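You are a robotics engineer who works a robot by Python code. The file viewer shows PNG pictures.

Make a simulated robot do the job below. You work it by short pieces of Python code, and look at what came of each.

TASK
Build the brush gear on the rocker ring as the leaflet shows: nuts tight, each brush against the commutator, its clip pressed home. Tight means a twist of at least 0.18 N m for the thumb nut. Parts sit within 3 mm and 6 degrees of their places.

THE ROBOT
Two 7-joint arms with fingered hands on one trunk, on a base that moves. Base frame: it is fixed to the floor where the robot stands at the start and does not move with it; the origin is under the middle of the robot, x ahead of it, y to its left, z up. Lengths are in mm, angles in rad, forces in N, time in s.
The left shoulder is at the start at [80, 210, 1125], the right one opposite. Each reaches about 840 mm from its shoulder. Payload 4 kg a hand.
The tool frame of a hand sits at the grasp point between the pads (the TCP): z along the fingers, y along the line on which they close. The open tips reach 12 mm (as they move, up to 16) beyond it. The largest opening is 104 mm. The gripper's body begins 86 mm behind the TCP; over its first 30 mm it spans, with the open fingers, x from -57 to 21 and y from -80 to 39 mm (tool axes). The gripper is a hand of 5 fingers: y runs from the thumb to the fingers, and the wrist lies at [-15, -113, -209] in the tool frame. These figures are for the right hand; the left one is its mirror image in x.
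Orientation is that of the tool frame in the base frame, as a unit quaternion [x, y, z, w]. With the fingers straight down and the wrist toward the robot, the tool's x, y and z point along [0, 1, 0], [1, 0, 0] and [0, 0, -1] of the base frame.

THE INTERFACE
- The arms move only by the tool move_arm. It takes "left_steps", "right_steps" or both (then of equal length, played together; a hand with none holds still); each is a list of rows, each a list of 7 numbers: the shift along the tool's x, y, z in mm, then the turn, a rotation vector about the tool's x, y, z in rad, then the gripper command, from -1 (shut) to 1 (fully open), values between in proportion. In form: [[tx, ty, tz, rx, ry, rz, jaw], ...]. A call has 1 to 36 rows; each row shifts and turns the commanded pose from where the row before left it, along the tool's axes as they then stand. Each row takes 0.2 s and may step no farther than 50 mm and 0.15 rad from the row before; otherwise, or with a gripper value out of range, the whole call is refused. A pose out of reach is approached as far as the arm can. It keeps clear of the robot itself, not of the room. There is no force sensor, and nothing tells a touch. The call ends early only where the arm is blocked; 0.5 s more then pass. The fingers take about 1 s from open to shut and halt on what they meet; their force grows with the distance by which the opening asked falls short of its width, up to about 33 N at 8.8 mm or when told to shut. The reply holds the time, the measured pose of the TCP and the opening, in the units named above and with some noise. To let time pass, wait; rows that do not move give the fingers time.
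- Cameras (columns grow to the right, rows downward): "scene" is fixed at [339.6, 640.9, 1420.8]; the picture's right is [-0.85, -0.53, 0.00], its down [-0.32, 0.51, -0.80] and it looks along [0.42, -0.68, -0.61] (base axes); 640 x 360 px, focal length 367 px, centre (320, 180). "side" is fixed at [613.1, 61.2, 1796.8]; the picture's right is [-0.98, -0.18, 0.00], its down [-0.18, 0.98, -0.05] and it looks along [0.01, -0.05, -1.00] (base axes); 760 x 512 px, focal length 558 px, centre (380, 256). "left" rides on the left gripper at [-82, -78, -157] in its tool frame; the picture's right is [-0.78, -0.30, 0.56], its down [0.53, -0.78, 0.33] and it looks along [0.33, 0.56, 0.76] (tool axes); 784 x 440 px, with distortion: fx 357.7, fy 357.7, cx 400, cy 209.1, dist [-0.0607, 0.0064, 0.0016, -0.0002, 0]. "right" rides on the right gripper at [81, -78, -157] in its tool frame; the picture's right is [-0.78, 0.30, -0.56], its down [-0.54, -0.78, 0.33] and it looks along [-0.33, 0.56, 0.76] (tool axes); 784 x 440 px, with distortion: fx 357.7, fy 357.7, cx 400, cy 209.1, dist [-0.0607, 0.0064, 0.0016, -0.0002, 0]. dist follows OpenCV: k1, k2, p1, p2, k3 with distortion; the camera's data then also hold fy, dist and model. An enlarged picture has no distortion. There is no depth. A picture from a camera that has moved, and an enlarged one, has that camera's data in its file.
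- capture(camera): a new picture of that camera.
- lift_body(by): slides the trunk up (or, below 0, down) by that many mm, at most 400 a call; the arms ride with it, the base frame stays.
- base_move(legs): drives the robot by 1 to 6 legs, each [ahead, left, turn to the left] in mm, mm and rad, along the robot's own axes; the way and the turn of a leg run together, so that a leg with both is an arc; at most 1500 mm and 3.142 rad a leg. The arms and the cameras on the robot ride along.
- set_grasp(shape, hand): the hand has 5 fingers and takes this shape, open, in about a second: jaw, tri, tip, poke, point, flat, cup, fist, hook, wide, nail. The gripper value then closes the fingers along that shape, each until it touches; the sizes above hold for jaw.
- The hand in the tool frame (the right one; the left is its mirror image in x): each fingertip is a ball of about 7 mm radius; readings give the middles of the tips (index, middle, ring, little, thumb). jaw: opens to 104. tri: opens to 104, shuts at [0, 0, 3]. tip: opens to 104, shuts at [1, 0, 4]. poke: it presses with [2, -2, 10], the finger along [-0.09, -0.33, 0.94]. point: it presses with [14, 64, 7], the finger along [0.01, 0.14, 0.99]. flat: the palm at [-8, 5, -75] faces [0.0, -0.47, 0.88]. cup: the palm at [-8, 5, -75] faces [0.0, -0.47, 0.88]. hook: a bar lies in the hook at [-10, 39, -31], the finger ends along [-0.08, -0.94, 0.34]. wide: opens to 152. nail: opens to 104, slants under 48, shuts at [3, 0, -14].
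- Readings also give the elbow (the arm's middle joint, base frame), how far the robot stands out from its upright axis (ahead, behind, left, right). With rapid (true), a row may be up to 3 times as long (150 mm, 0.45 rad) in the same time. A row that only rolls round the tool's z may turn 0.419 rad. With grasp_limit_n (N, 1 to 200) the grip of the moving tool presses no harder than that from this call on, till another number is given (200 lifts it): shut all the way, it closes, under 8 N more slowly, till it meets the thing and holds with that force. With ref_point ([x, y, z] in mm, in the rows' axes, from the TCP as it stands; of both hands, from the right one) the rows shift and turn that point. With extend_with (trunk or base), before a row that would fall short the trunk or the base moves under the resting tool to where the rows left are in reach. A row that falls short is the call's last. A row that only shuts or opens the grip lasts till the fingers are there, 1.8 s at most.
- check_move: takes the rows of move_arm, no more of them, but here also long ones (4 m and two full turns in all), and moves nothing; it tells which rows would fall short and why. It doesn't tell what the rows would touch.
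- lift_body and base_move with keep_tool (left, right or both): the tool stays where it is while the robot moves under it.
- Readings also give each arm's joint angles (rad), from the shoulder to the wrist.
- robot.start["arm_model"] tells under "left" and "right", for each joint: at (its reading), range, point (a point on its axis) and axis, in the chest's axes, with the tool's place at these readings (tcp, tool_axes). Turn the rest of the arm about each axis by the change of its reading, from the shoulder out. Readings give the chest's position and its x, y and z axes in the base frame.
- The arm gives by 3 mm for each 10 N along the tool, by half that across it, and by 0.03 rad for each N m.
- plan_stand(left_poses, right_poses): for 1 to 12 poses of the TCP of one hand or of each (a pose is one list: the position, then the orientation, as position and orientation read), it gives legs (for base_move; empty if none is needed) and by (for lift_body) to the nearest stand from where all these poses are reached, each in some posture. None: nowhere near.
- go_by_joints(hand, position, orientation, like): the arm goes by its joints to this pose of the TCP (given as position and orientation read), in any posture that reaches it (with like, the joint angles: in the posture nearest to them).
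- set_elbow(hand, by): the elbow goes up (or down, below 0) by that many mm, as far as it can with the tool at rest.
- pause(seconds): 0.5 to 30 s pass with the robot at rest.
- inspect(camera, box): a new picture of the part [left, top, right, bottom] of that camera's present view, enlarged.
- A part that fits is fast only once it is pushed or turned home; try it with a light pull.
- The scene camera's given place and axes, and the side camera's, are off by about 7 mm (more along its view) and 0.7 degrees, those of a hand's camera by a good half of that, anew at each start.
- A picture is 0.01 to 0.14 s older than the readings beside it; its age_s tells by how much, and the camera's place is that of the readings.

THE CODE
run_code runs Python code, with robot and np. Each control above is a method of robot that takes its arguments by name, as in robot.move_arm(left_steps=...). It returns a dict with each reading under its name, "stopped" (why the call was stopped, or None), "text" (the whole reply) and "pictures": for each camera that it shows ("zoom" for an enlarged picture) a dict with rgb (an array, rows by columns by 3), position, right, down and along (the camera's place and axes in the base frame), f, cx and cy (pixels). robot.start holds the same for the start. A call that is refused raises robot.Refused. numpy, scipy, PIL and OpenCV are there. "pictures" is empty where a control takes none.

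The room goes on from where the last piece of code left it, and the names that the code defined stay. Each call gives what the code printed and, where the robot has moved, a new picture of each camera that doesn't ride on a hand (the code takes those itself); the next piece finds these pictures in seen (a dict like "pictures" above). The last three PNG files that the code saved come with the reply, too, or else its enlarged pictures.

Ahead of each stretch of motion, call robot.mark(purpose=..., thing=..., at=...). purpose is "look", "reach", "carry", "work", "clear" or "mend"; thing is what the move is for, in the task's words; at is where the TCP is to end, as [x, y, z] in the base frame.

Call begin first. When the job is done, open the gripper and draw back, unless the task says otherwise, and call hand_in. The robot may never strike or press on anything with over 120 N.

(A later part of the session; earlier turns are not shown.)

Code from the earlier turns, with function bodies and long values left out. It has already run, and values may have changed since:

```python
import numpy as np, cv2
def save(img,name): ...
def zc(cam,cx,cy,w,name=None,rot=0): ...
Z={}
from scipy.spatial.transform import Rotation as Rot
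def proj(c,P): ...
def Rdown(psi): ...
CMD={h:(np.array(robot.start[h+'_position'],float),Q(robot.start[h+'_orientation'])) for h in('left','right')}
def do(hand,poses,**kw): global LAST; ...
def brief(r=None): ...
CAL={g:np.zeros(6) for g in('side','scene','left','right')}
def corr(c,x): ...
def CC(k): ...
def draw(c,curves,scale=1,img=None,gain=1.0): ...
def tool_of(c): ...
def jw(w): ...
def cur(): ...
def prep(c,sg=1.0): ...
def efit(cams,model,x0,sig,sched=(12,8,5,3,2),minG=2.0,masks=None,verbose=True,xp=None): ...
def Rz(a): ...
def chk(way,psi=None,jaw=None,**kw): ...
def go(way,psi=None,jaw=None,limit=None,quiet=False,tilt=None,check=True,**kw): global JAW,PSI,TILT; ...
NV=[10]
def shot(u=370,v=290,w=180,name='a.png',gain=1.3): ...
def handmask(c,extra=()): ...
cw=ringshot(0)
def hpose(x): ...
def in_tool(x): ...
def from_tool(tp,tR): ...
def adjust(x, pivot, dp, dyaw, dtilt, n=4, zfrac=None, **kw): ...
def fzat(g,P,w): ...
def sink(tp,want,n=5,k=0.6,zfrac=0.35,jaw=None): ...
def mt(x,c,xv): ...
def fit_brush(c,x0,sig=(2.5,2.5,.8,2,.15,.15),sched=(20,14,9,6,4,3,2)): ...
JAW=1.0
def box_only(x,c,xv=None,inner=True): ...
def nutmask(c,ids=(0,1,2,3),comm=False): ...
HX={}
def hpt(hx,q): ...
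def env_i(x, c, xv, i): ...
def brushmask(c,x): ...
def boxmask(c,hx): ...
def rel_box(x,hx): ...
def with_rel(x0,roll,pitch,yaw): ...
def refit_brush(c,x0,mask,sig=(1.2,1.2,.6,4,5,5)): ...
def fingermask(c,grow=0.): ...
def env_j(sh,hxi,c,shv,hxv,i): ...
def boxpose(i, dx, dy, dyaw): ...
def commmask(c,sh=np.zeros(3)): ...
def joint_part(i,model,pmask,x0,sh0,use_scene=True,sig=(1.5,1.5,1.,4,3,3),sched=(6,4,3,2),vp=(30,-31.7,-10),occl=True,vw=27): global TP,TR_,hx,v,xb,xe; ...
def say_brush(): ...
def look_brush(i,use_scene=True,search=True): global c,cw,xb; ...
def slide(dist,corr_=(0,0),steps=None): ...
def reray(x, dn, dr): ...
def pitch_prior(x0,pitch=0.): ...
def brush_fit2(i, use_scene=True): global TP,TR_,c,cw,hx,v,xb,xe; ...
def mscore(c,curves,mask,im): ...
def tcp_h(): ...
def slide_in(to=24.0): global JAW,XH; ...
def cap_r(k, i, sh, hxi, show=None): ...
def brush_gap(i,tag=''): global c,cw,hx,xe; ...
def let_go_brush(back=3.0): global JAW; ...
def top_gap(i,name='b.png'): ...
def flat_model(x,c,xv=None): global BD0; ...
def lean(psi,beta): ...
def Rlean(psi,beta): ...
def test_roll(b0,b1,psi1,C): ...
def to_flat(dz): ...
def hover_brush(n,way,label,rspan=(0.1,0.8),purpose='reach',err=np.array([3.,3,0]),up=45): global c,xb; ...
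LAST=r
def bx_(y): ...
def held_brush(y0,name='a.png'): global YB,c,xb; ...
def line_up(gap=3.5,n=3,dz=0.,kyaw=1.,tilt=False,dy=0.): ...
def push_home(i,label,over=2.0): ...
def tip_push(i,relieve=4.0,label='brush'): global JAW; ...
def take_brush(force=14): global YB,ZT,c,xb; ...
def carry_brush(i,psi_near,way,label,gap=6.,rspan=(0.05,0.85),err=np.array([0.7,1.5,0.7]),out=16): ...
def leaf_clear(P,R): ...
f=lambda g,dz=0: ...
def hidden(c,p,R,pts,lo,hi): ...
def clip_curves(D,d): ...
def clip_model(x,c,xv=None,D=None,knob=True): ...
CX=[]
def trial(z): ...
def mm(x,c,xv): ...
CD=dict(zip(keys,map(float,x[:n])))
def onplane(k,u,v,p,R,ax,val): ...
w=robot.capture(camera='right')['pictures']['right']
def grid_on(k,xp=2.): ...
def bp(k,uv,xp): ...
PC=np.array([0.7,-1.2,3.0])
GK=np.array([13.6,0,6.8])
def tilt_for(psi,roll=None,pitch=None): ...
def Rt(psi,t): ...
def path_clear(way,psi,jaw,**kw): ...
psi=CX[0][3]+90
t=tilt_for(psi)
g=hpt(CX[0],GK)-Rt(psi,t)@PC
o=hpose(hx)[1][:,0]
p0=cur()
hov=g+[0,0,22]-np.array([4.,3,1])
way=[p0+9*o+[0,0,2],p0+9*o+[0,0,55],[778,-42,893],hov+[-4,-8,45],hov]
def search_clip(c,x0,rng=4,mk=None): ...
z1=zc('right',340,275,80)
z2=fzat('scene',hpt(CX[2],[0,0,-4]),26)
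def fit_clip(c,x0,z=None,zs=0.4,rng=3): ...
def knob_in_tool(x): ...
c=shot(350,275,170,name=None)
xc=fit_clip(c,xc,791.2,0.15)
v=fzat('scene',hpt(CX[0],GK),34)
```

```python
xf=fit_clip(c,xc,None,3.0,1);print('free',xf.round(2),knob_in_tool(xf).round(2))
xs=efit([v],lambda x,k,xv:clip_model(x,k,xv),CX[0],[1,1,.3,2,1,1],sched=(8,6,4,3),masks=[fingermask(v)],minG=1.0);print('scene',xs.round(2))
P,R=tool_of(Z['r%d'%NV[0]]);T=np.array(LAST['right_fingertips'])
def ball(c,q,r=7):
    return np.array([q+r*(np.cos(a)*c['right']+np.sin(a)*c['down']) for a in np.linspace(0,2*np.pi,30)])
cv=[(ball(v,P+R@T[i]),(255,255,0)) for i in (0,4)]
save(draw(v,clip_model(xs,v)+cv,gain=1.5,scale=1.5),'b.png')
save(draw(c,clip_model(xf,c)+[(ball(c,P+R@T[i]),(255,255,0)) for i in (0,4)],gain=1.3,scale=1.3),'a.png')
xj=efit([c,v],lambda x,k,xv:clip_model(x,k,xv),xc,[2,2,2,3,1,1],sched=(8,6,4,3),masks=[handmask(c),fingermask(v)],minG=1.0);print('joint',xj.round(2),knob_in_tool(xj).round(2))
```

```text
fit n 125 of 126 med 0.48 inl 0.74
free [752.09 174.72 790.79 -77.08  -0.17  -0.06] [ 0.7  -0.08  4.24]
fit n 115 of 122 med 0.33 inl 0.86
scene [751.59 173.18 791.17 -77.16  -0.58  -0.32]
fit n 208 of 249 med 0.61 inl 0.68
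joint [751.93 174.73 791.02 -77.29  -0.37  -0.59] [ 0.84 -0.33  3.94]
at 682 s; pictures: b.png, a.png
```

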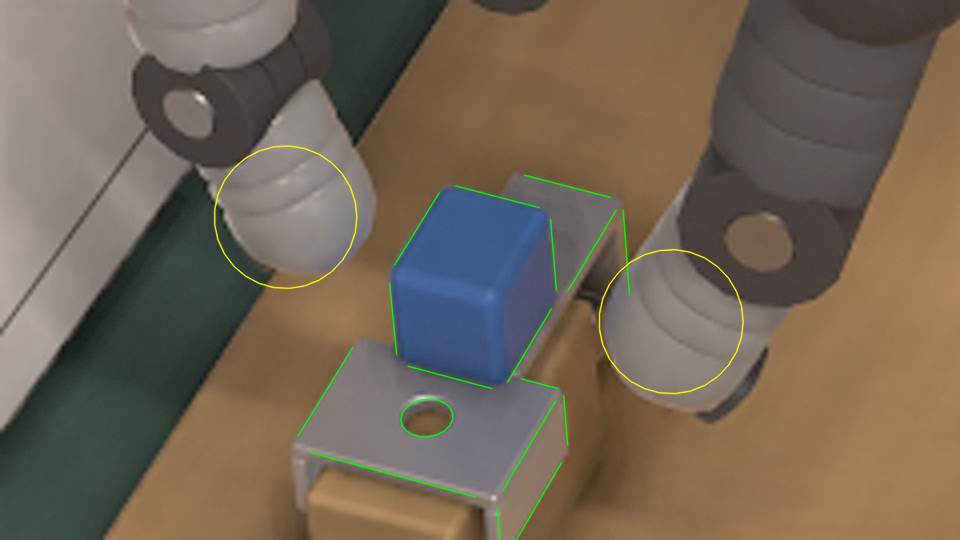

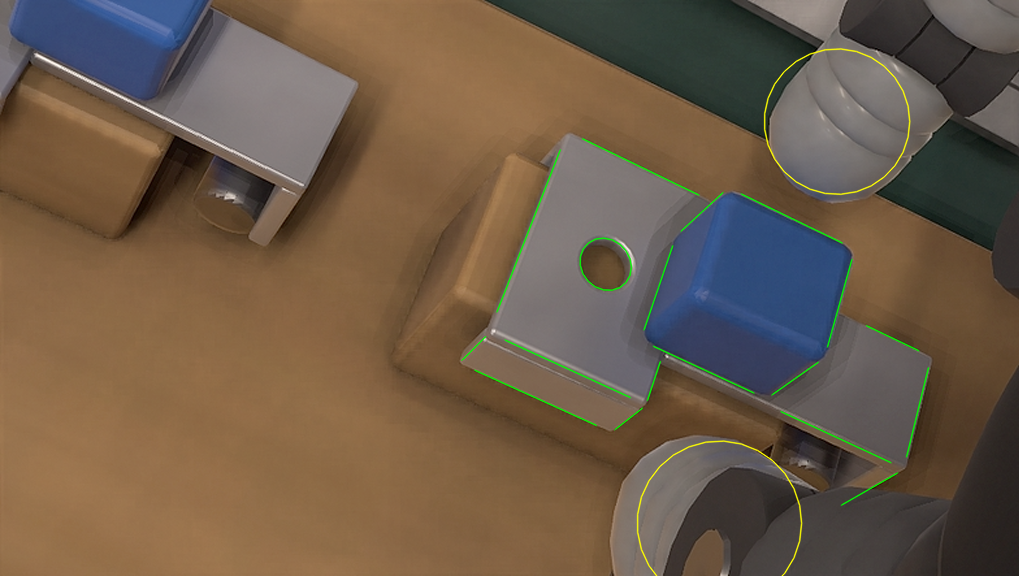

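```python
def close_on(dz,force=12,dxy=(0,0)):
    global JAW
    p=cur()+[dxy[0],dxy[1],-dz];R=CMD['right'][1]
    do('right',[(p,R,jw(20))]+[(p,R,-1)]*4,grasp_limit_n=force);JAW=-1;brief()
close_on(1.0,12)
c=shot(350,275,170,name=None);xc2=fit_clip(c,xc,791.2,0.5,rng=2);print(xc2.round(2),'knob point in tool',knob_in_tool(xc2).round(2))
save(draw(c,clip_model(xc2,c),gain=1.3,scale=1.3),'a.png')
v=fzat('scene',hpt(CX[0],GK),34);save(draw(v,[],gain=1.5,scale=1.5),'b.png')
```

```text
t 684.1 P [754.  160.8 801. ] err [5.3 2.3 1.8] rot err deg [ 0.2  -0.14 -0.7 ] w 8.6 tips [0.9, 11.4, 3.4] [0.3, -9.7, 2.8] elbow [630.5, -201.2, 894.4] q [ 0.22  0.71 -1.33  1.76  0.08 -1.49  1.28]
fit n 78 of 126 med 0.33 inl 0.83
[751.97 174.77 791.25 -75.83  -0.09   0.06] knob point in tool [0.72 0.32 3.37]
at 684 s; pictures: scene, side, a.png, b.png
```

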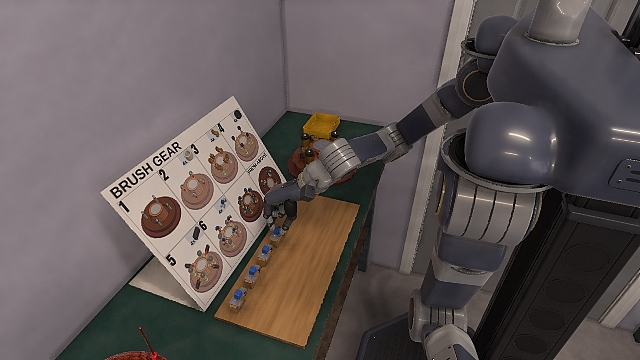

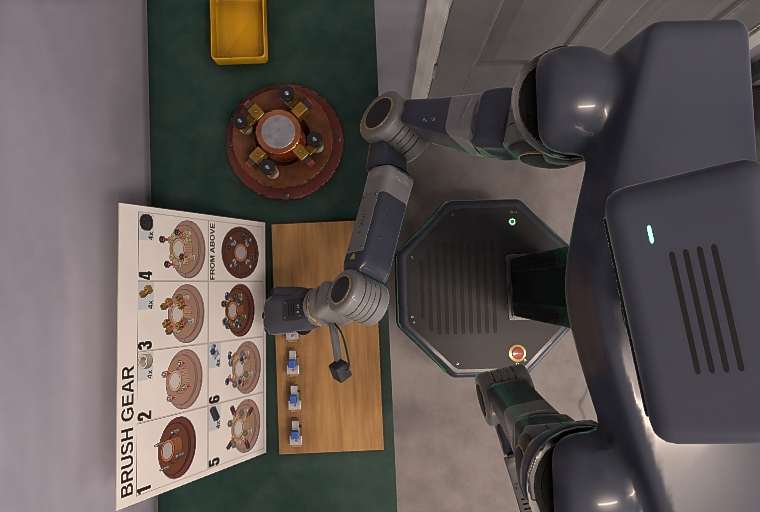

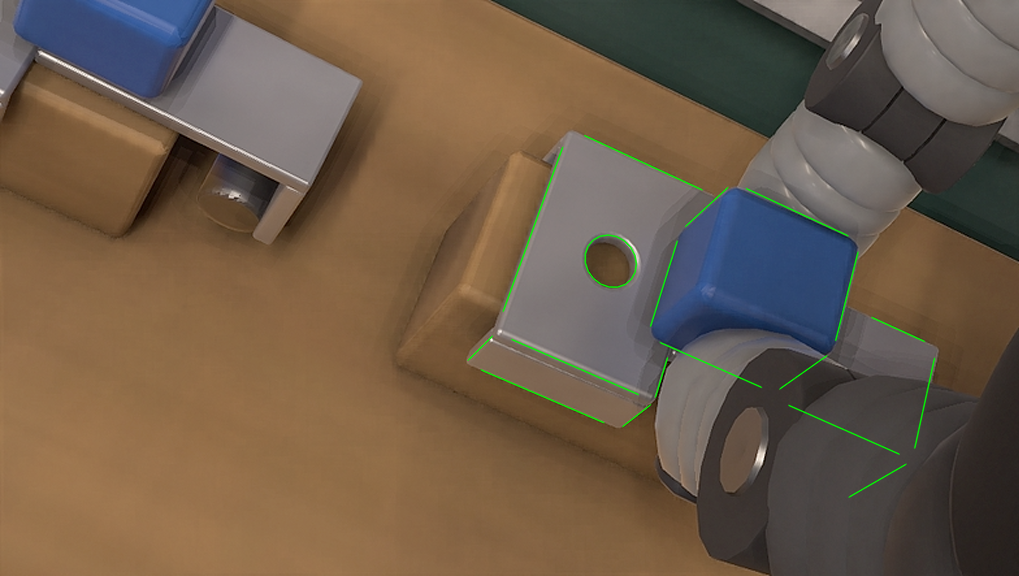

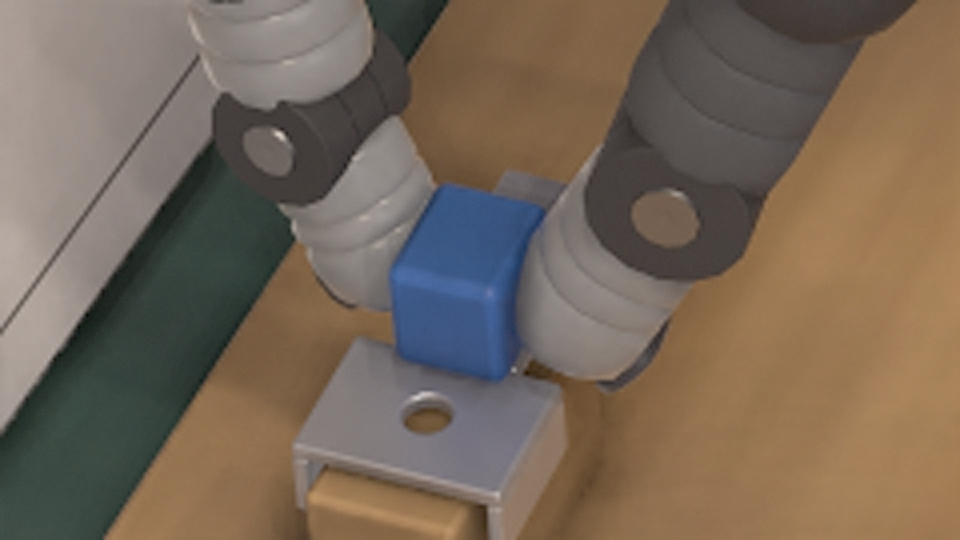

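```python
KP0,KR0=in_tool(xc2)
def cx_(y):  # y: shift of the knob point in the tool (3) and turn of the clip about its own x,y,z (deg), from the pick-up pose
    R=KR0@Rot.from_rotvec(np.radians(y[3:6])).as_matrix();return from_tool(KP0+KR0@GK+y[:3]-R@GK,R)
def held_clip(y0,name='a.png',wide=True):
    global c,YC,xc
    c=shot(350,275,170,name=None);mk=handmask(c);imc=prep(c);sc_=lambda y:mscore(c,clip_model(cx_(y),c),mk,imc)
    y=np.array(y0,float)
    y=max((y+[0,dy,0,0,0,yw] for dy in np.arange(-2.5,2.6,.5) for yw in np.arange(-12,12.1,1.5)),key=sc_)
    for _ in range(2): y=max((y+[dx,dy,0,ro,0,yw] for dx in (-.8,-.4,0,.4,.8) for dy in (-.4,0,.4) for yw in (-.8,0,.8) for ro in (-3,0,3)),key=sc_)
    y=efit([c],lambda x,k,xv:clip_model(cx_(x),k,cx_(xv)),y,[1.,1.5,.5,4,4,5],sched=(6,4,3,2),masks=[mk],minG=1.0,xp=np.r_[0,y[1],0,y[3],0,y[5]])
    YC=y;xc=cx_(y);print('held',y.round(2),'pose',xc.round(2));save(draw(c,clip_model(xc,c),gain=1.4,scale=1.3),name)
i=2;psi=HX[i][3]+90
robot.mark(purpose='carry',thing='first clip onto its brush box',at=[800,-233,841])
go([cur()+[0,0,24]],minn=4)
held_clip(np.zeros(6))
v=fzat('scene',hpt(xc,[10,0,-2]),34);save(draw(v,clip_model(xc-[0.3,1.6,0,0,0,0],v),gain=1.5,scale=1.5),'b.png')
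```

```text
t 685.2 P [754.8 159.2 827.1] err [6.1 0.7 3.9] rot err deg [ 0.22 -0.3  -0.71] w 8.6 tips [0.9, 11.4, 3.4] [0.3, -9.7, 2.8] elbow [639.2, -194.2, 900.8] q [ 0.19  0.75 -1.28  1.79  0.12 -1.55  1.26]
fit n 76 of 126 med 0.32 inl 0.92
held [-0.04  0.08  0.02 -0.15 -0.2  -0.06] pose [750.95 174.11 815.94 -75.97  -0.27   0.05]
at 685 s; pictures: scene, side, a.png, b.png
```

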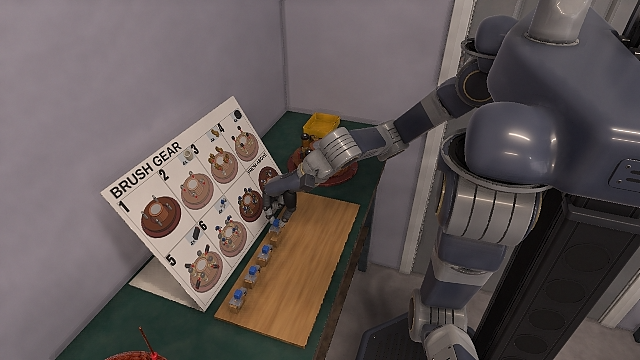

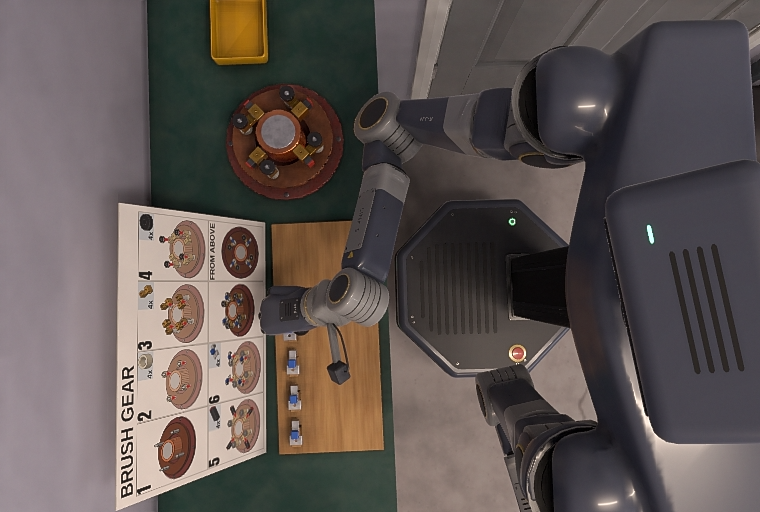

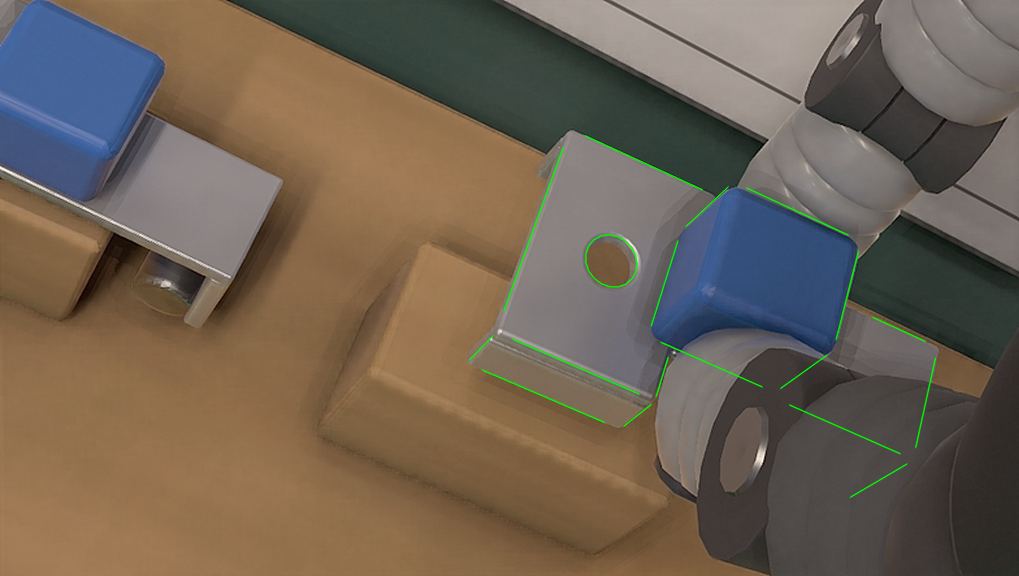

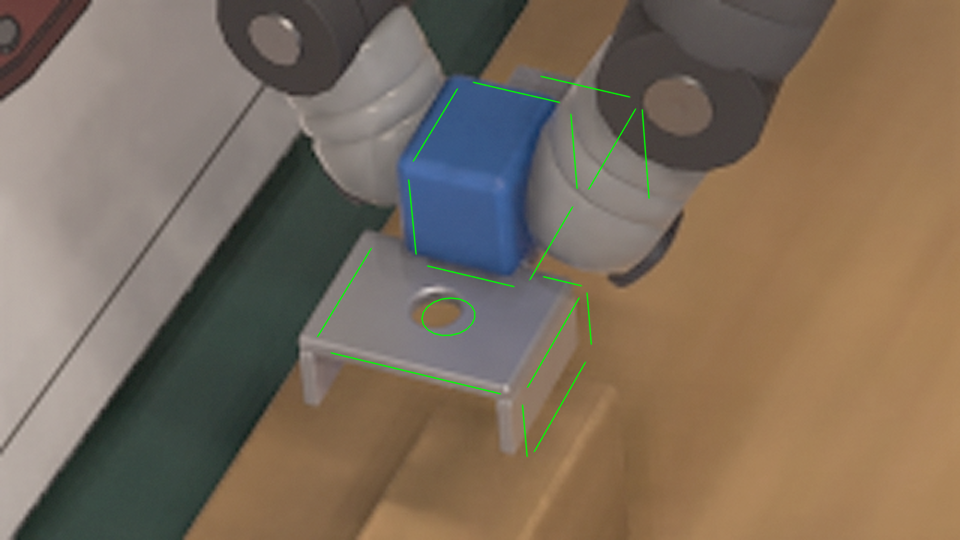

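```python
from scipy.optimize import brentq
SEAT=np.array([-3.5,-31.7,1.6]);DONE=[]
def split_R(R,near):
    f=lambda p:Rot.from_matrix(R@Rdown(p).T).as_rotvec()[2]
    p=brentq(f,near-40,near+40);return p,np.degrees(Rot.from_matrix(R@Rdown(p).T).as_rotvec()[:2])
def clipmask(c,x,g=0.6):
    H,W=c['rgb'].shape[:2];m=np.zeros((H,W),np.uint8);p,R=hpose(x);D=CD
    def bx(lo,hi):
        V=np.array([[a,b,d] for a in(lo[0]-g,hi[0]+g) for b in(lo[1]-g,hi[1]+g) for d in(lo[2]-g,hi[2]+g)])
        cv2.fillConvexPoly(m,cv2.convexHull(proj(c,p+V@R.T).astype(np.int32)),1)
    bx([-8,-11,-1.6],[8,11,0]);bx([-8,-11,-9],[8,-9.5,0]);bx([-8,9.5,-9],[8,11,0]);bx([5,-6,0],[19,6,13]);bx([8,-6,-1.6],[34,6,0]);bx([25.5,-6,-17],[34,6,0])
    return m>0
def seat_pose(h,up=0.): return np.r_[hpt(h,SEAT+[0,0,up]),h[3:]]
def rel_clip(x,h):
    p,R=hpose(x);ph,Rh=hpose(h);return Rh.T@(p-ph)-SEAT,np.degrees(Rot.from_matrix(Rh.T@R).as_rotvec())
def clip_fit(i,use_scene=True,search=True,zs=0.35,ps=2.5,pmean=0.,vw=34):
    global c,cw,xc,hx,xe,v,YC,ZC
    c=shot(335,262,190,name=None);k='r%d_w'%NV[0];Z[k]=zc('right',290,220,400);cw=CC(k)
    x0=cx_(YC);oth=lambda k,sh:sum([clipmask(k,seat_pose(HX[j])+np.r_[sh,0,0,0],1.5) for j in DONE],np.zeros(k['rgb'].shape[:2],int))>0
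    e=efit([cw],lambda x,c,xv:env_i(x,c,xv,i),np.zeros(4),[1.8,1.8,1.2,.3],sched=(10,8,6,4,3,2),masks=[handmask(cw)|nutmask(cw)|clipmask(cw,x0,1.2)|commmask(cw)|oth(cw,np.zeros(3))],verbose=False)
    mk=handmask(c);imc=prep(c);sc_=lambda y:mscore(c,clip_model(cx_(y),c),mk,imc);y0=YC.copy()
    if search:
        y0=max((y0+[0,dy,0,0,0,yw] for dy in np.arange(-2.5,2.6,.5) for yw in np.arange(-9,9.1,1.5)),key=sc_)
        for _ in range(2): y0=max((y0+[dx,dy,0,ro,0,yw] for dx in (-.8,-.4,0,.4,.8) for dy in (-.4,0,.4) for yw in (-.8,0,.8) for ro in (-3,0,3)),key=sc_)
    y0=efit([c],lambda x,k,xv:clip_model(cx_(x),k,cx_(xv)),y0,[1.,1.5,zs,4,ps,5],sched=(6,4,3,2),masks=[mk],minG=1.0,xp=np.r_[YC[0],y0[1],ZC,y0[3],pmean,y0[5]],verbose=False)
    x0=cx_(y0);v=fzat('scene',x0[:3]-e[:3]+Rz(x0[3])@[8,0,-4],vw)
    def m(x,k,xv):
        if k.get('env') and k.get('fixed'): return box_only(boxpose(i,*x[9:12])+np.r_[x[12:15],0,0,0],k,boxpose(i,*xv[9:12])+np.r_[xv[12:15],0,0,0])
        if k.get('env'): return env_j(x[6:9],boxpose(i,*x[9:12]),k,xv[6:9],boxpose(i,*xv[9:12]),i)
        s=(lambda y:cx_(y[:6])-np.r_[y[6:9]-y[12:15],0,0,0]) if k.get('fixed') else (lambda y:cx_(y[:6]))
        return clip_model(s(x),k,s(xv))
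    cams=[c,dict(c,env=True),dict(cw,env=True)]+([v,dict(v,env=True)] if use_scene else [])
    xs=x0-np.r_[e[:3],0,0,0];fm=fingermask(v)|nutmask(v)
    masks=[mk]+[handmask(k)|nutmask(k)|clipmask(k,x0)|commmask(k,e[:3])|oth(k,e[:3]) for k in (c,cw)]+[fm,fm|clipmask(v,xs)|commmask(v)]
    x=efit(cams,m,np.r_[y0,e[:3],0,0,0,0,0,0],[1.,1.5,zs,4,ps,5,1.8,1.8,1.2,.6,.45,.8,.3,.3,.3],sched=(7,5,4,3,2),masks=masks,minG=1.0,xp=np.r_[YC[0],y0[1],ZC,y0[3],pmean,y0[5],np.zeros(9)])
    YC=x[:6].copy();xc=cx_(YC);hx=boxpose(i,*x[9:12])+np.r_[x[6:9],0,0,0];xe=x[6:]
    save(draw(c,m(x,c,x)+m(x,dict(c,env=True),x),gain=1.5,scale=1.4),'a.png');save(draw(v,m(x,v,x)+m(x,dict(v,env=True),x),gain=1.6,scale=1.5),'b.png')
    d,a=rel_clip(xc,hx);print('YC',YC.round(2),'env',xe.round(2));print('clip from seat',d.round(2),'roll pitch yaw',a.round(1));return d,a
def carry_clip(i,near,way,up=17.,err=np.array([1.5,1.5,0.8]),rspan=(0.05,0.85),dry=False):
    tp,tR=in_tool(xc);p,Rc=hpose(seat_pose(np.r_[HX[i][:4],0,0],up));R=Rc@tR.T;P=p-R@tp-err;psi,t=split_R(R,near)
    w=way+[P+[0,0,32],P]
    if dry: print(P,psi,t,chk(w,psi,tilt=t,rspan=rspan,step=36),min(path_clear(w,psi,JAW,tilt=t,rspan=rspan,step=36)[1]));return
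    go(w,psi,tilt=t,rspan=rspan,step=36)
    assert LAST['right_fingertips'][0][1]-LAST['right_fingertips'][4][1]>17,'dropped'
ZC=0.
way=[cur()+[-3,-10,35],[775,-60,897]]
carry_clip(2,-34,way,dry=True)
carry_clip(2,-34,way)
d,a=clip_fit(2)
```

```text
[ 797.13020451 -233.49707754  857.32208351] -35.735682707980615 [ 6.00222786 -9.57199424] True 71.3
t 688.8 P [ 796.7 -233.6  858.8] err [-0.4 -0.1  1.5] rot err deg [ 0.25  0.01 -0.6 ] w 8.6 tips [0.9, 11.4, 3.4] [0.3, -9.7, 2.8] elbow [464.9, -311.0, 854.7] q [ 1.46  0.47 -1.35  2.21  0.05 -1.68  0.94]
fit n 531 of 1152 med 0.34 inl 0.8
YC [ 0.04 -0.05  0.07  1.27 -0.62 -0.32] env [-0.67 -0.24  0.29 -0.58  0.06 -0.27 -0.02 -0.26  0.33]
clip from seat [ 2.1  -0.26 15.7 ] roll pitch yaw [ 1.  -0.2 -0.6]
at 689 s; pictures: scene, side, a.png, b.png
```

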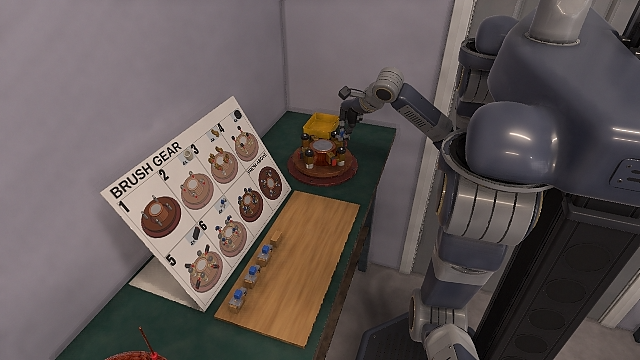

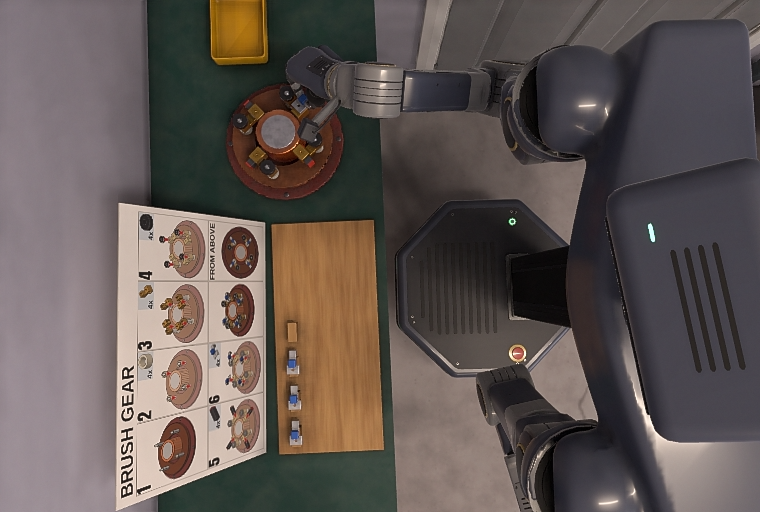

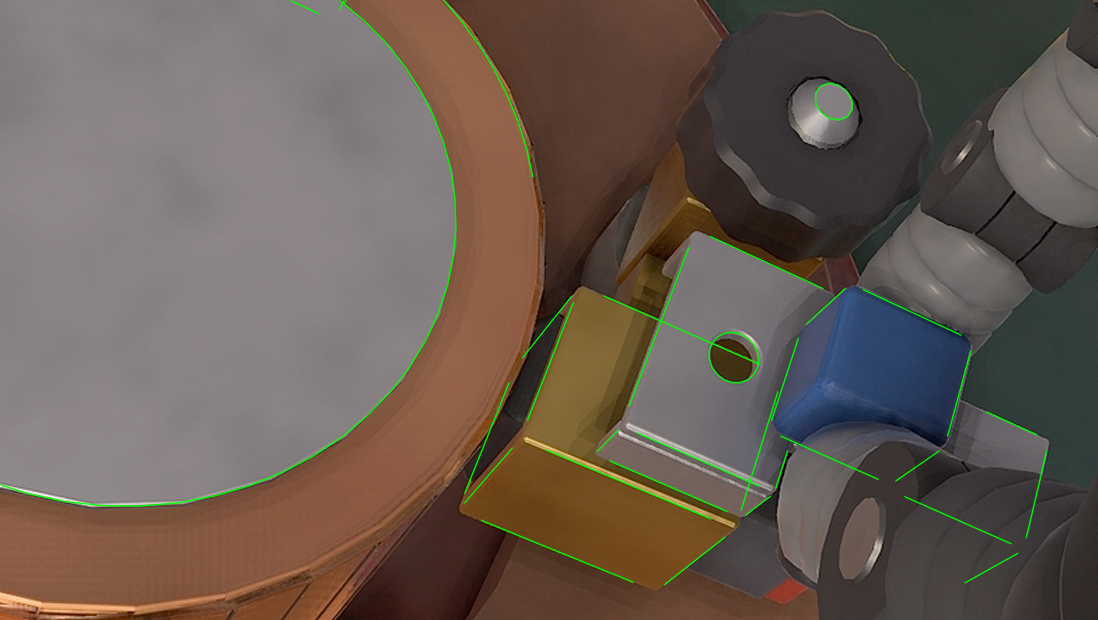

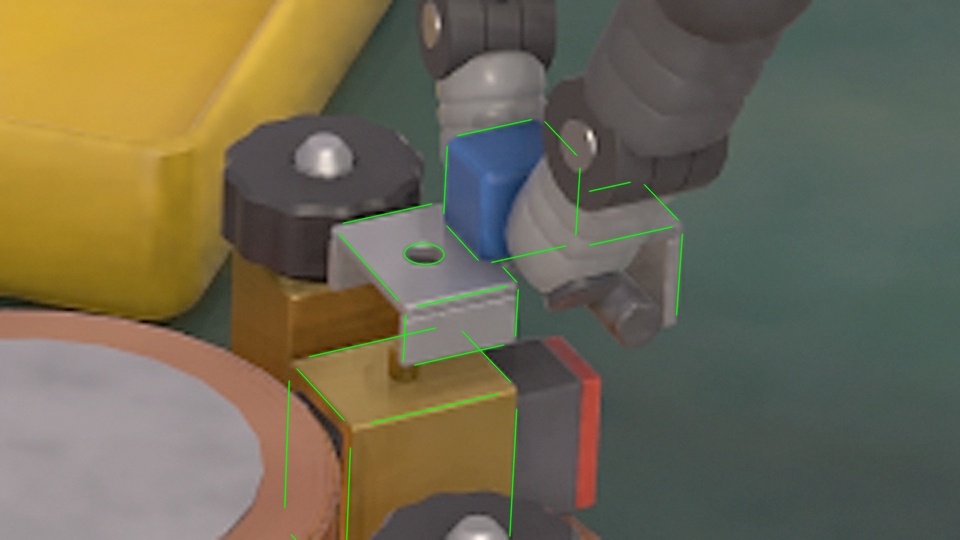

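```python
def clip_move(want,n=3,fix=False,zfrac=None,lim=None):
    d,a=rel_clip(xc,hx);ph,Rh=hpose(hx);dp=Rh@(np.array(want)-d)
    if fix is False: dyaw,dt=0.,np.zeros(2)
    else:
        rv=-Rh@(a*np.array(fix));dyaw,dt=rv[2],rv[:2]
    return adjust(xc,xc[:3],dp,dyaw,dt,n=n,zfrac=zfrac,**({'limit':lim} if lim else {}))
clip_move([0.3,0,10.2],n=3)
d,a=clip_fit(2)
```

```text
t 689.6 P [ 797.4 -233.2  852.3] err [-1.  -1.1  0.5] rot err deg [ 0.42 -0.03 -0.69] w 8.6 tips [0.9, 11.4, 3.4] [0.3, -9.7, 2.8] elbow [462.2, -306.2, 855.3] q [ 1.47  0.46 -1.36  2.2   0.03 -1.66  0.94]
fit n 519 of 1136 med 0.43 inl 0.82
YC [ 0.06 -0.09  0.01  1.4  -0.71 -0.33] env [-0.16  0.1   0.82 -0.64 -0.   -0.31 -0.01 -0.28  0.38]
clip from seat [ 0.76  0.72 10.54] roll pitch yaw [ 1.3 -0.4 -0.8]
at 690 s; pictures: scene, side, a.png, b.png
```

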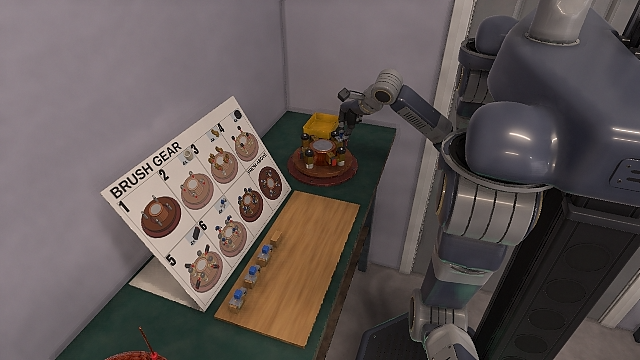

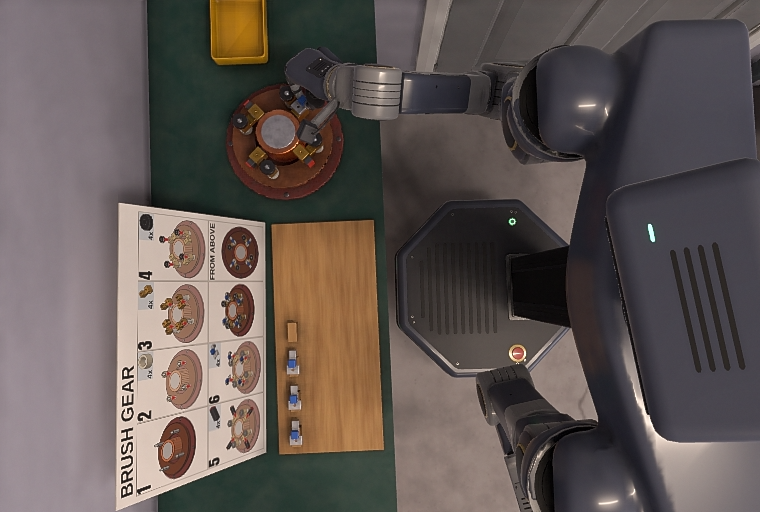

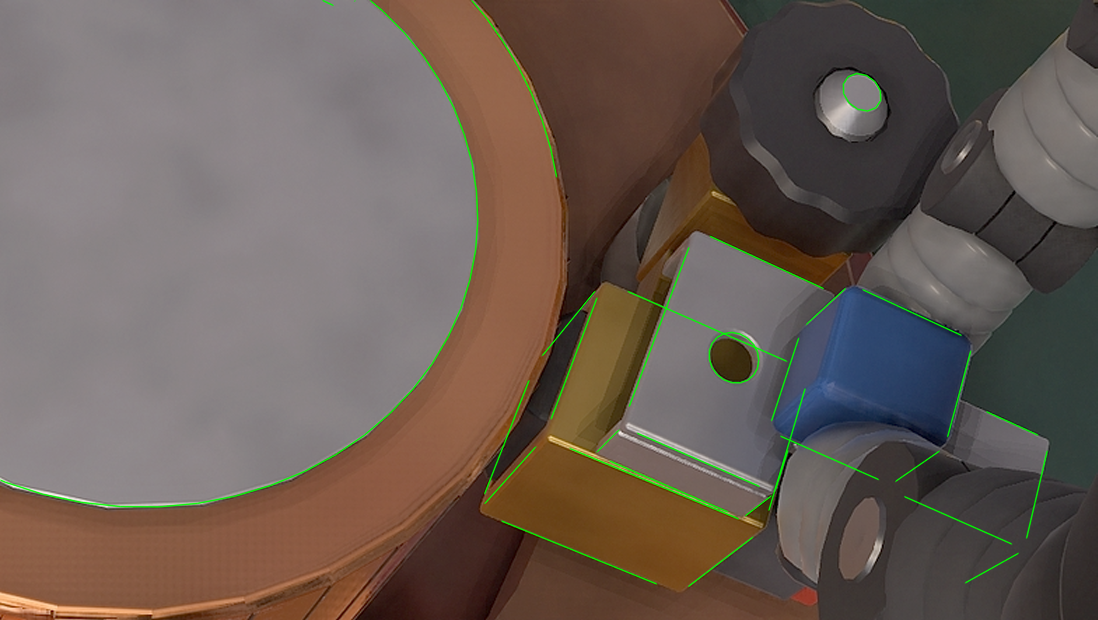

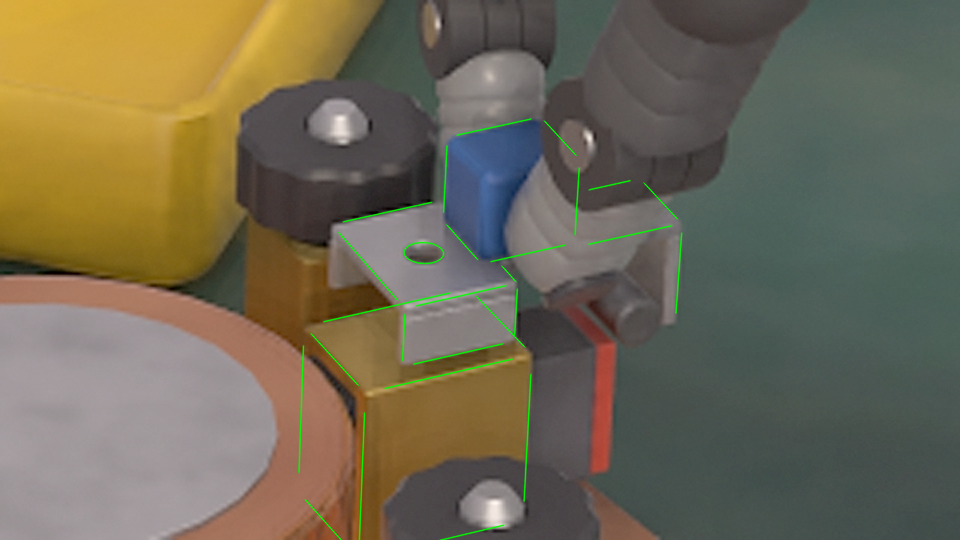

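```python
clip_move([0.3,-0.2,5.3],n=4,zfrac=0.25)
d,a=clip_fit(2)
```

```text
t 690.7 P [ 796.6 -232.6  846.7] err [-1.2 -1.3  0.1] rot err deg [ 0.46  0.13 -0.73] w 8.6 tips [0.9, 11.4, 3.4] [1.2, -9.2, 3.0] elbow [454.4, -301.3, 848.3] q [ 1.51  0.43 -1.4   2.19  0.01 -1.64  0.92]
fit n 511 of 1137 med 0.45 inl 0.81
YC [ 0.38  0.    0.04  0.88 -0.27 -1.8 ] env [-0.31  0.11  1.12 -0.62  0.08 -0.24 -0.09 -0.14  0.11]
clip from seat [0.41 0.09 4.78] roll pitch yaw [ 0.6  0.1 -2.2]
at 691 s; pictures: scene, side, a.png, b.png
```

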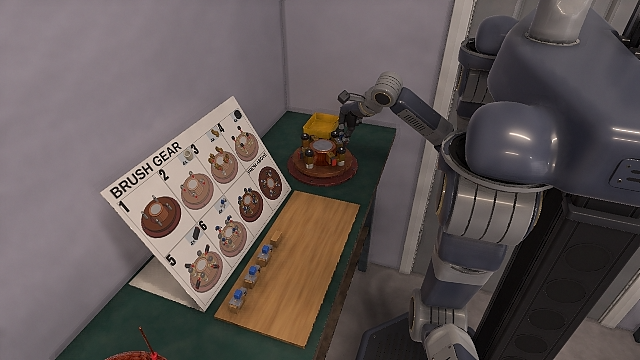

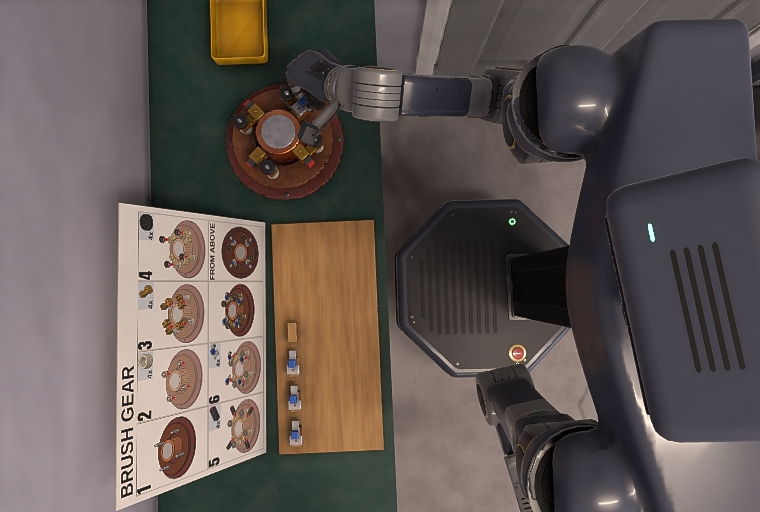

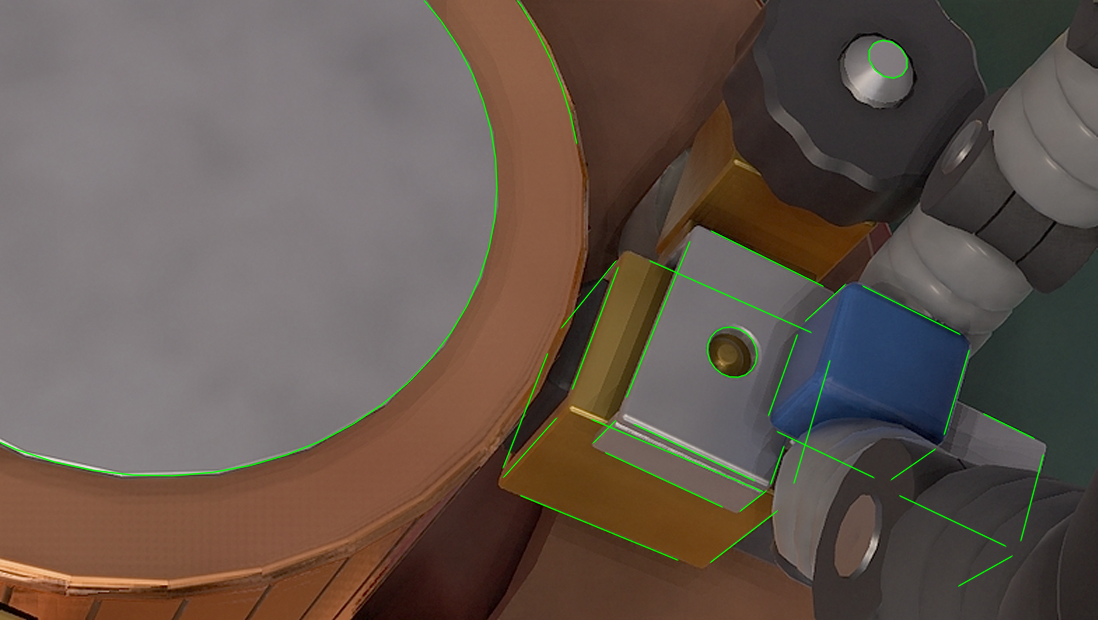

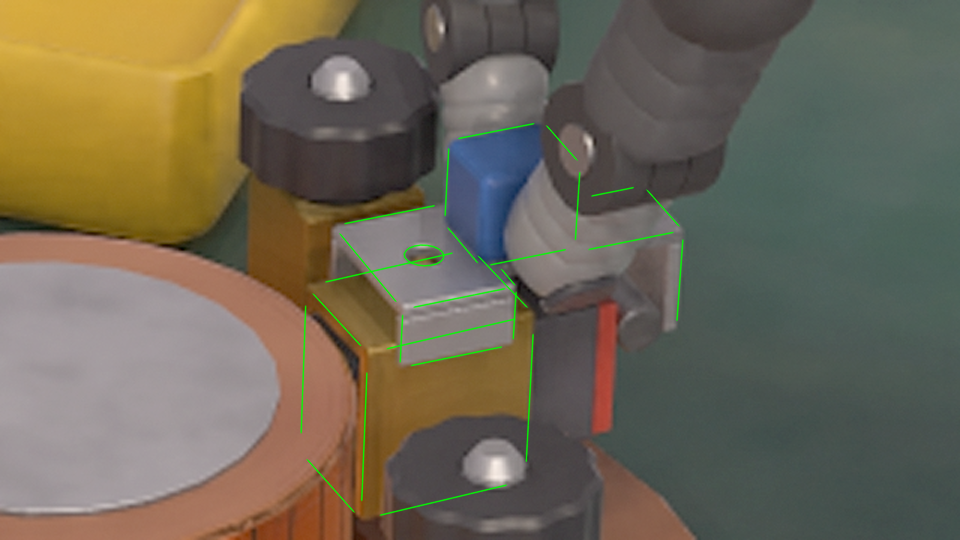

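```python
clip_move([0.2,0.,-1.0],n=4)
d,a=clip_fit(2,zs=1.0,ps=5)
```

```text
t 691.8 P [ 797.  -231.7  842.6] err [-0.9 -0.7  1.8] rot err deg [ 0.27  0.03 -0.85] w 8.7 tips [0.9, 11.4, 3.4] [1.2, -9.2, 3.0] elbow [448.6, -297.1, 848.7] q [ 1.53  0.41 -1.42  2.19 -0.01 -1.62  0.92]
fit n 510 of 1136 med 0.44 inl 0.83
YC [ 0.44  0.06 -0.38  0.82 -0.79 -1.51] env [ 0.24 -0.69  0.25 -0.66  0.09 -0.3  -0.06 -0.07  0.07]
clip from seat [-0.06 -0.08  0.8 ] roll pitch yaw [ 0.8 -0.4 -1.9]
at 692 s; pictures: scene, side, a.png, b.png
```

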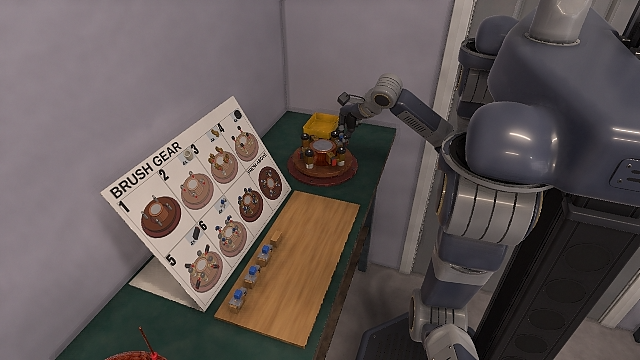

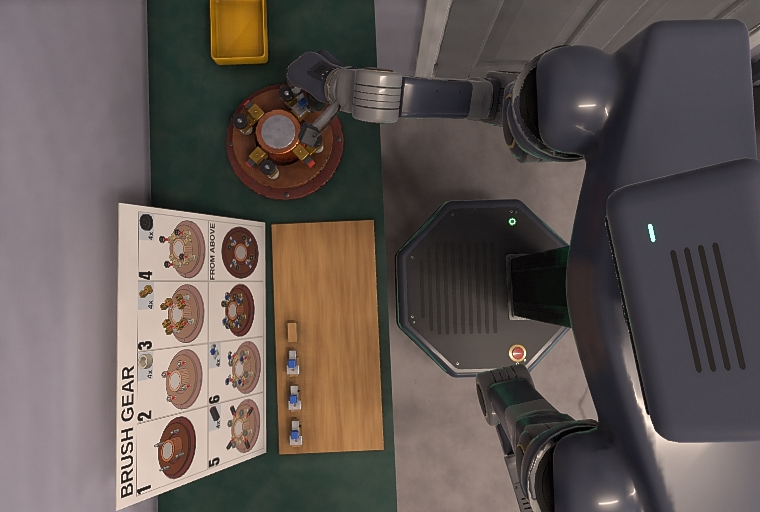

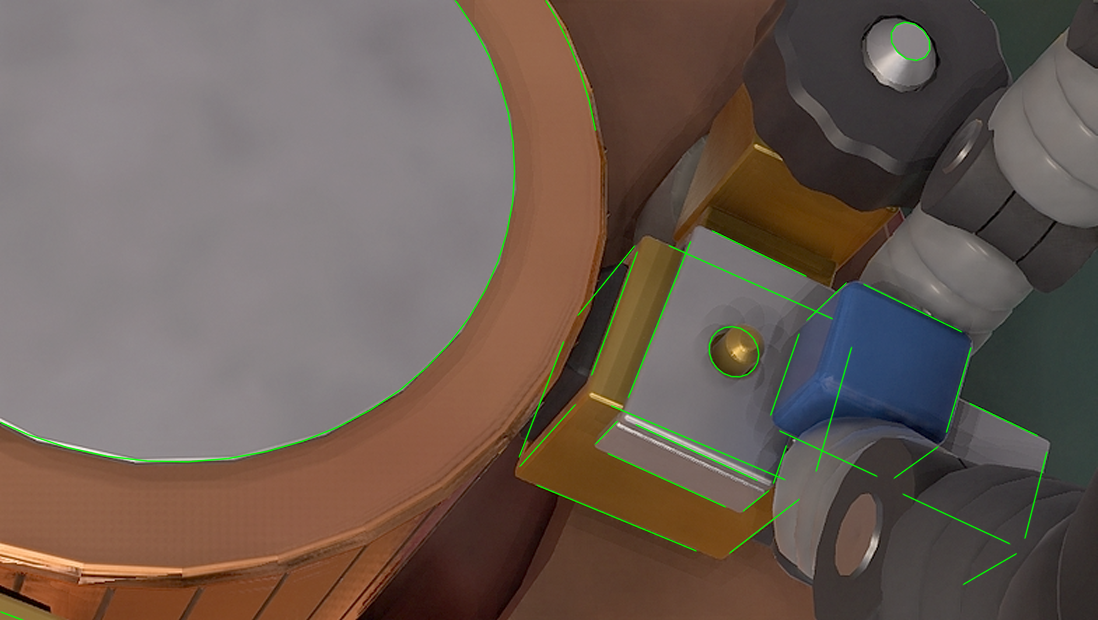

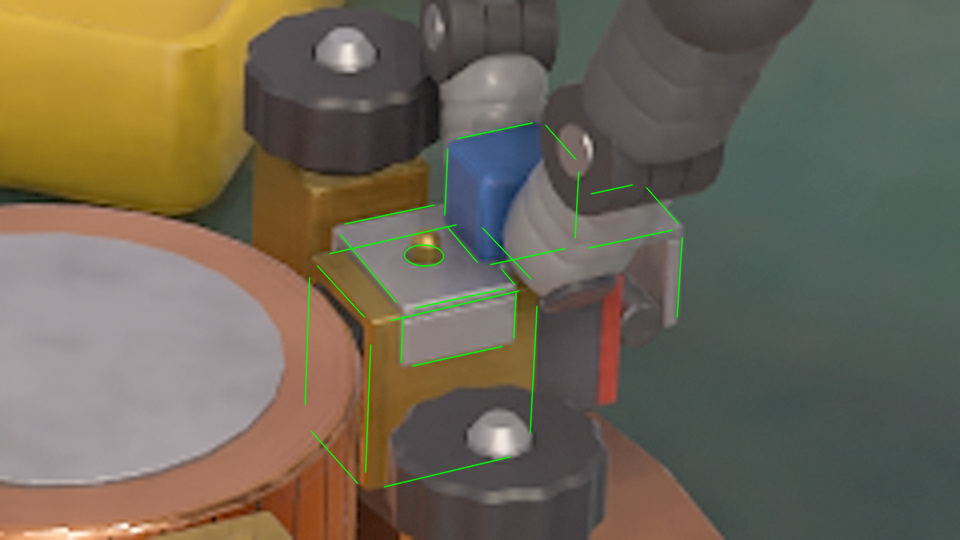

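```python
robot.mark(purpose='work',thing='press first clip home',at=(cur()+[0,0,-1]).round(1).tolist())
go([cur()+[0,0,-4.5]],minn=3,limit=20)
d,a=clip_fit(2,zs=1.5,ps=5)
```

```text
t 692.6 P [ 797.9 -230.6  840.4] err [0.  0.4 4.1] rot err deg [ 0.15 -0.29 -0.62] w 8.7 tips [0.9, 11.4, 3.4] [-0.1, -8.7, 1.4] elbow [449.3, -294.3, 847.5] q [ 1.54  0.4  -1.43  2.18 -0.01 -1.61  0.91]
fit n 509 of 1136 med 0.34 inl 0.81
YC [ 0.55  0.26 -1.41  0.86 -0.93 -1.55] env [ 0.2   0.14  0.67 -0.77  0.02 -0.4  -0.03 -0.08  0.09]
clip from seat [ 0.12 -0.06  0.78] roll pitch yaw [ 1.  -0.3 -1.8]
at 693 s; pictures: scene, side, a.png, b.png
```

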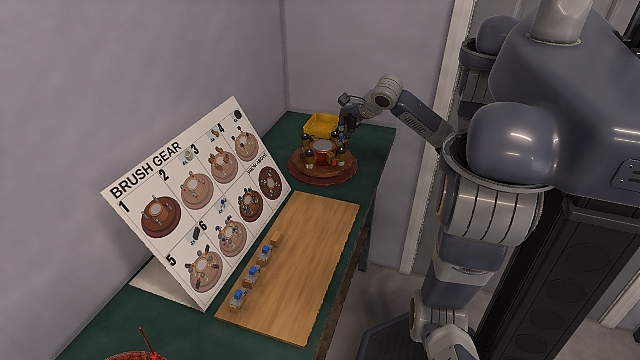

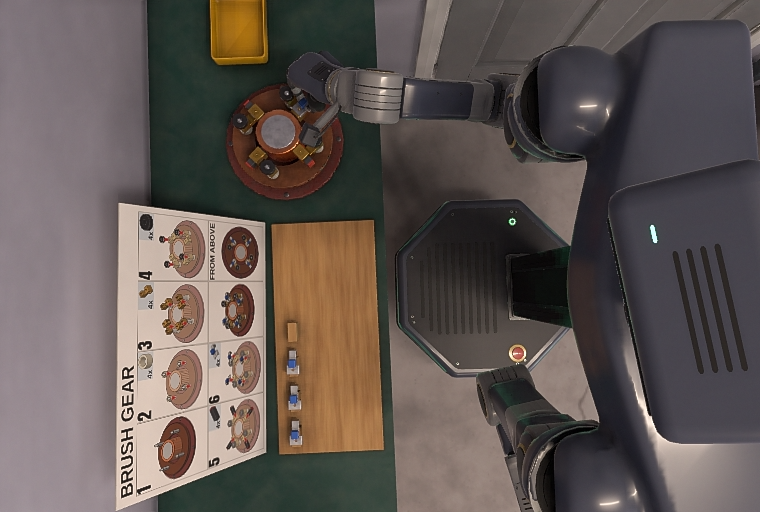

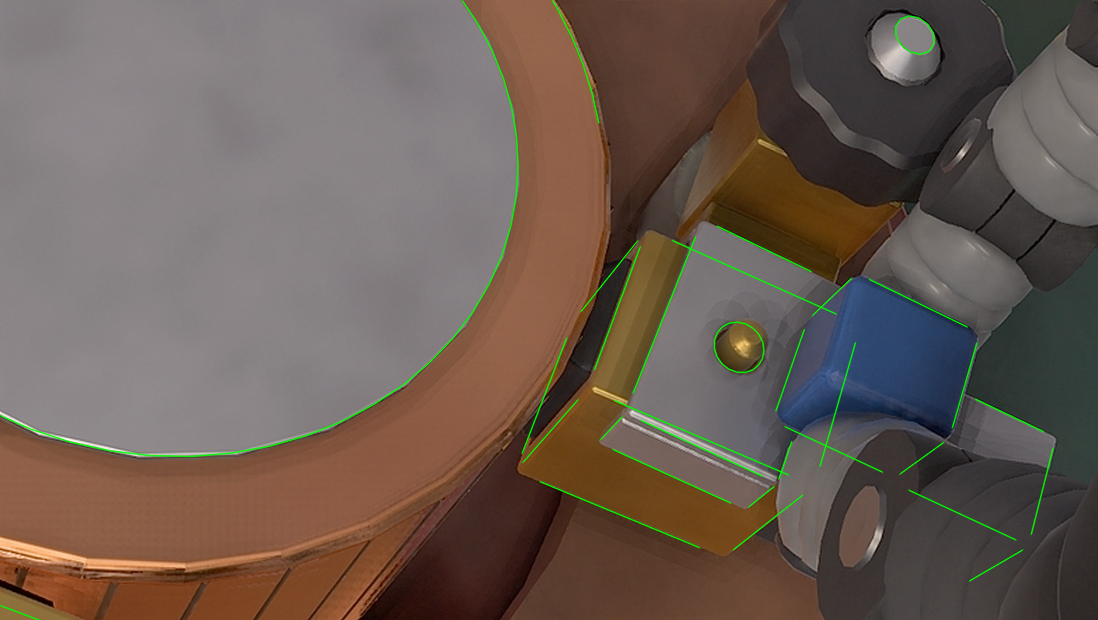

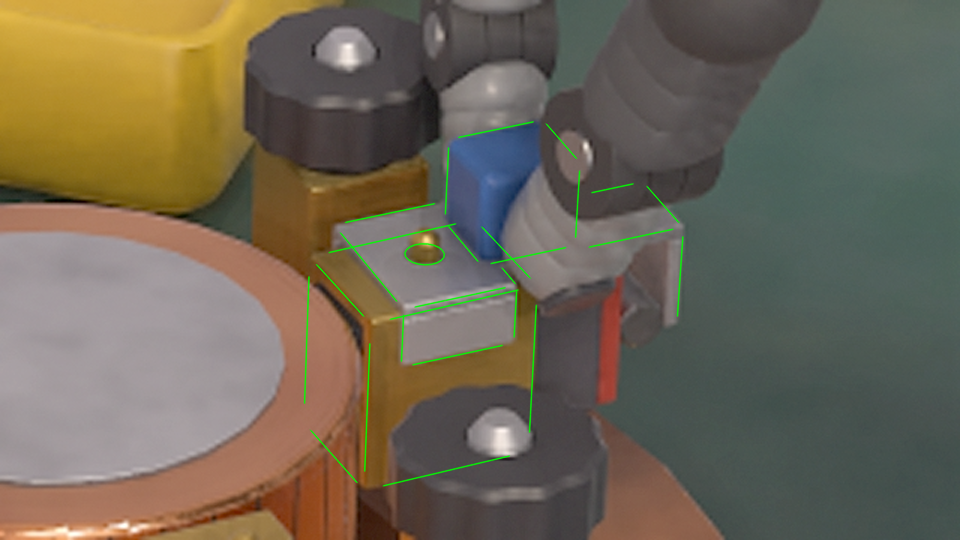

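```python
z2=fzat('scene',hpt(HX[2],SEAT+[-3,0,0]),16);save(draw(z2,[],gain=1.7,scale=1.6),'b.png')
z1=zc('right',335,275,70);save(draw(z1,[],gain=1.6,scale=1.5),'a.png')
z3=fzat('scene',hpt(CX[3],[-5,0,-3]),24);save(draw(z3,[],gain=1.5,scale=1.6),'c.png')
```

```text
at 693 s; pictures: b.png, a.png, c.png
```

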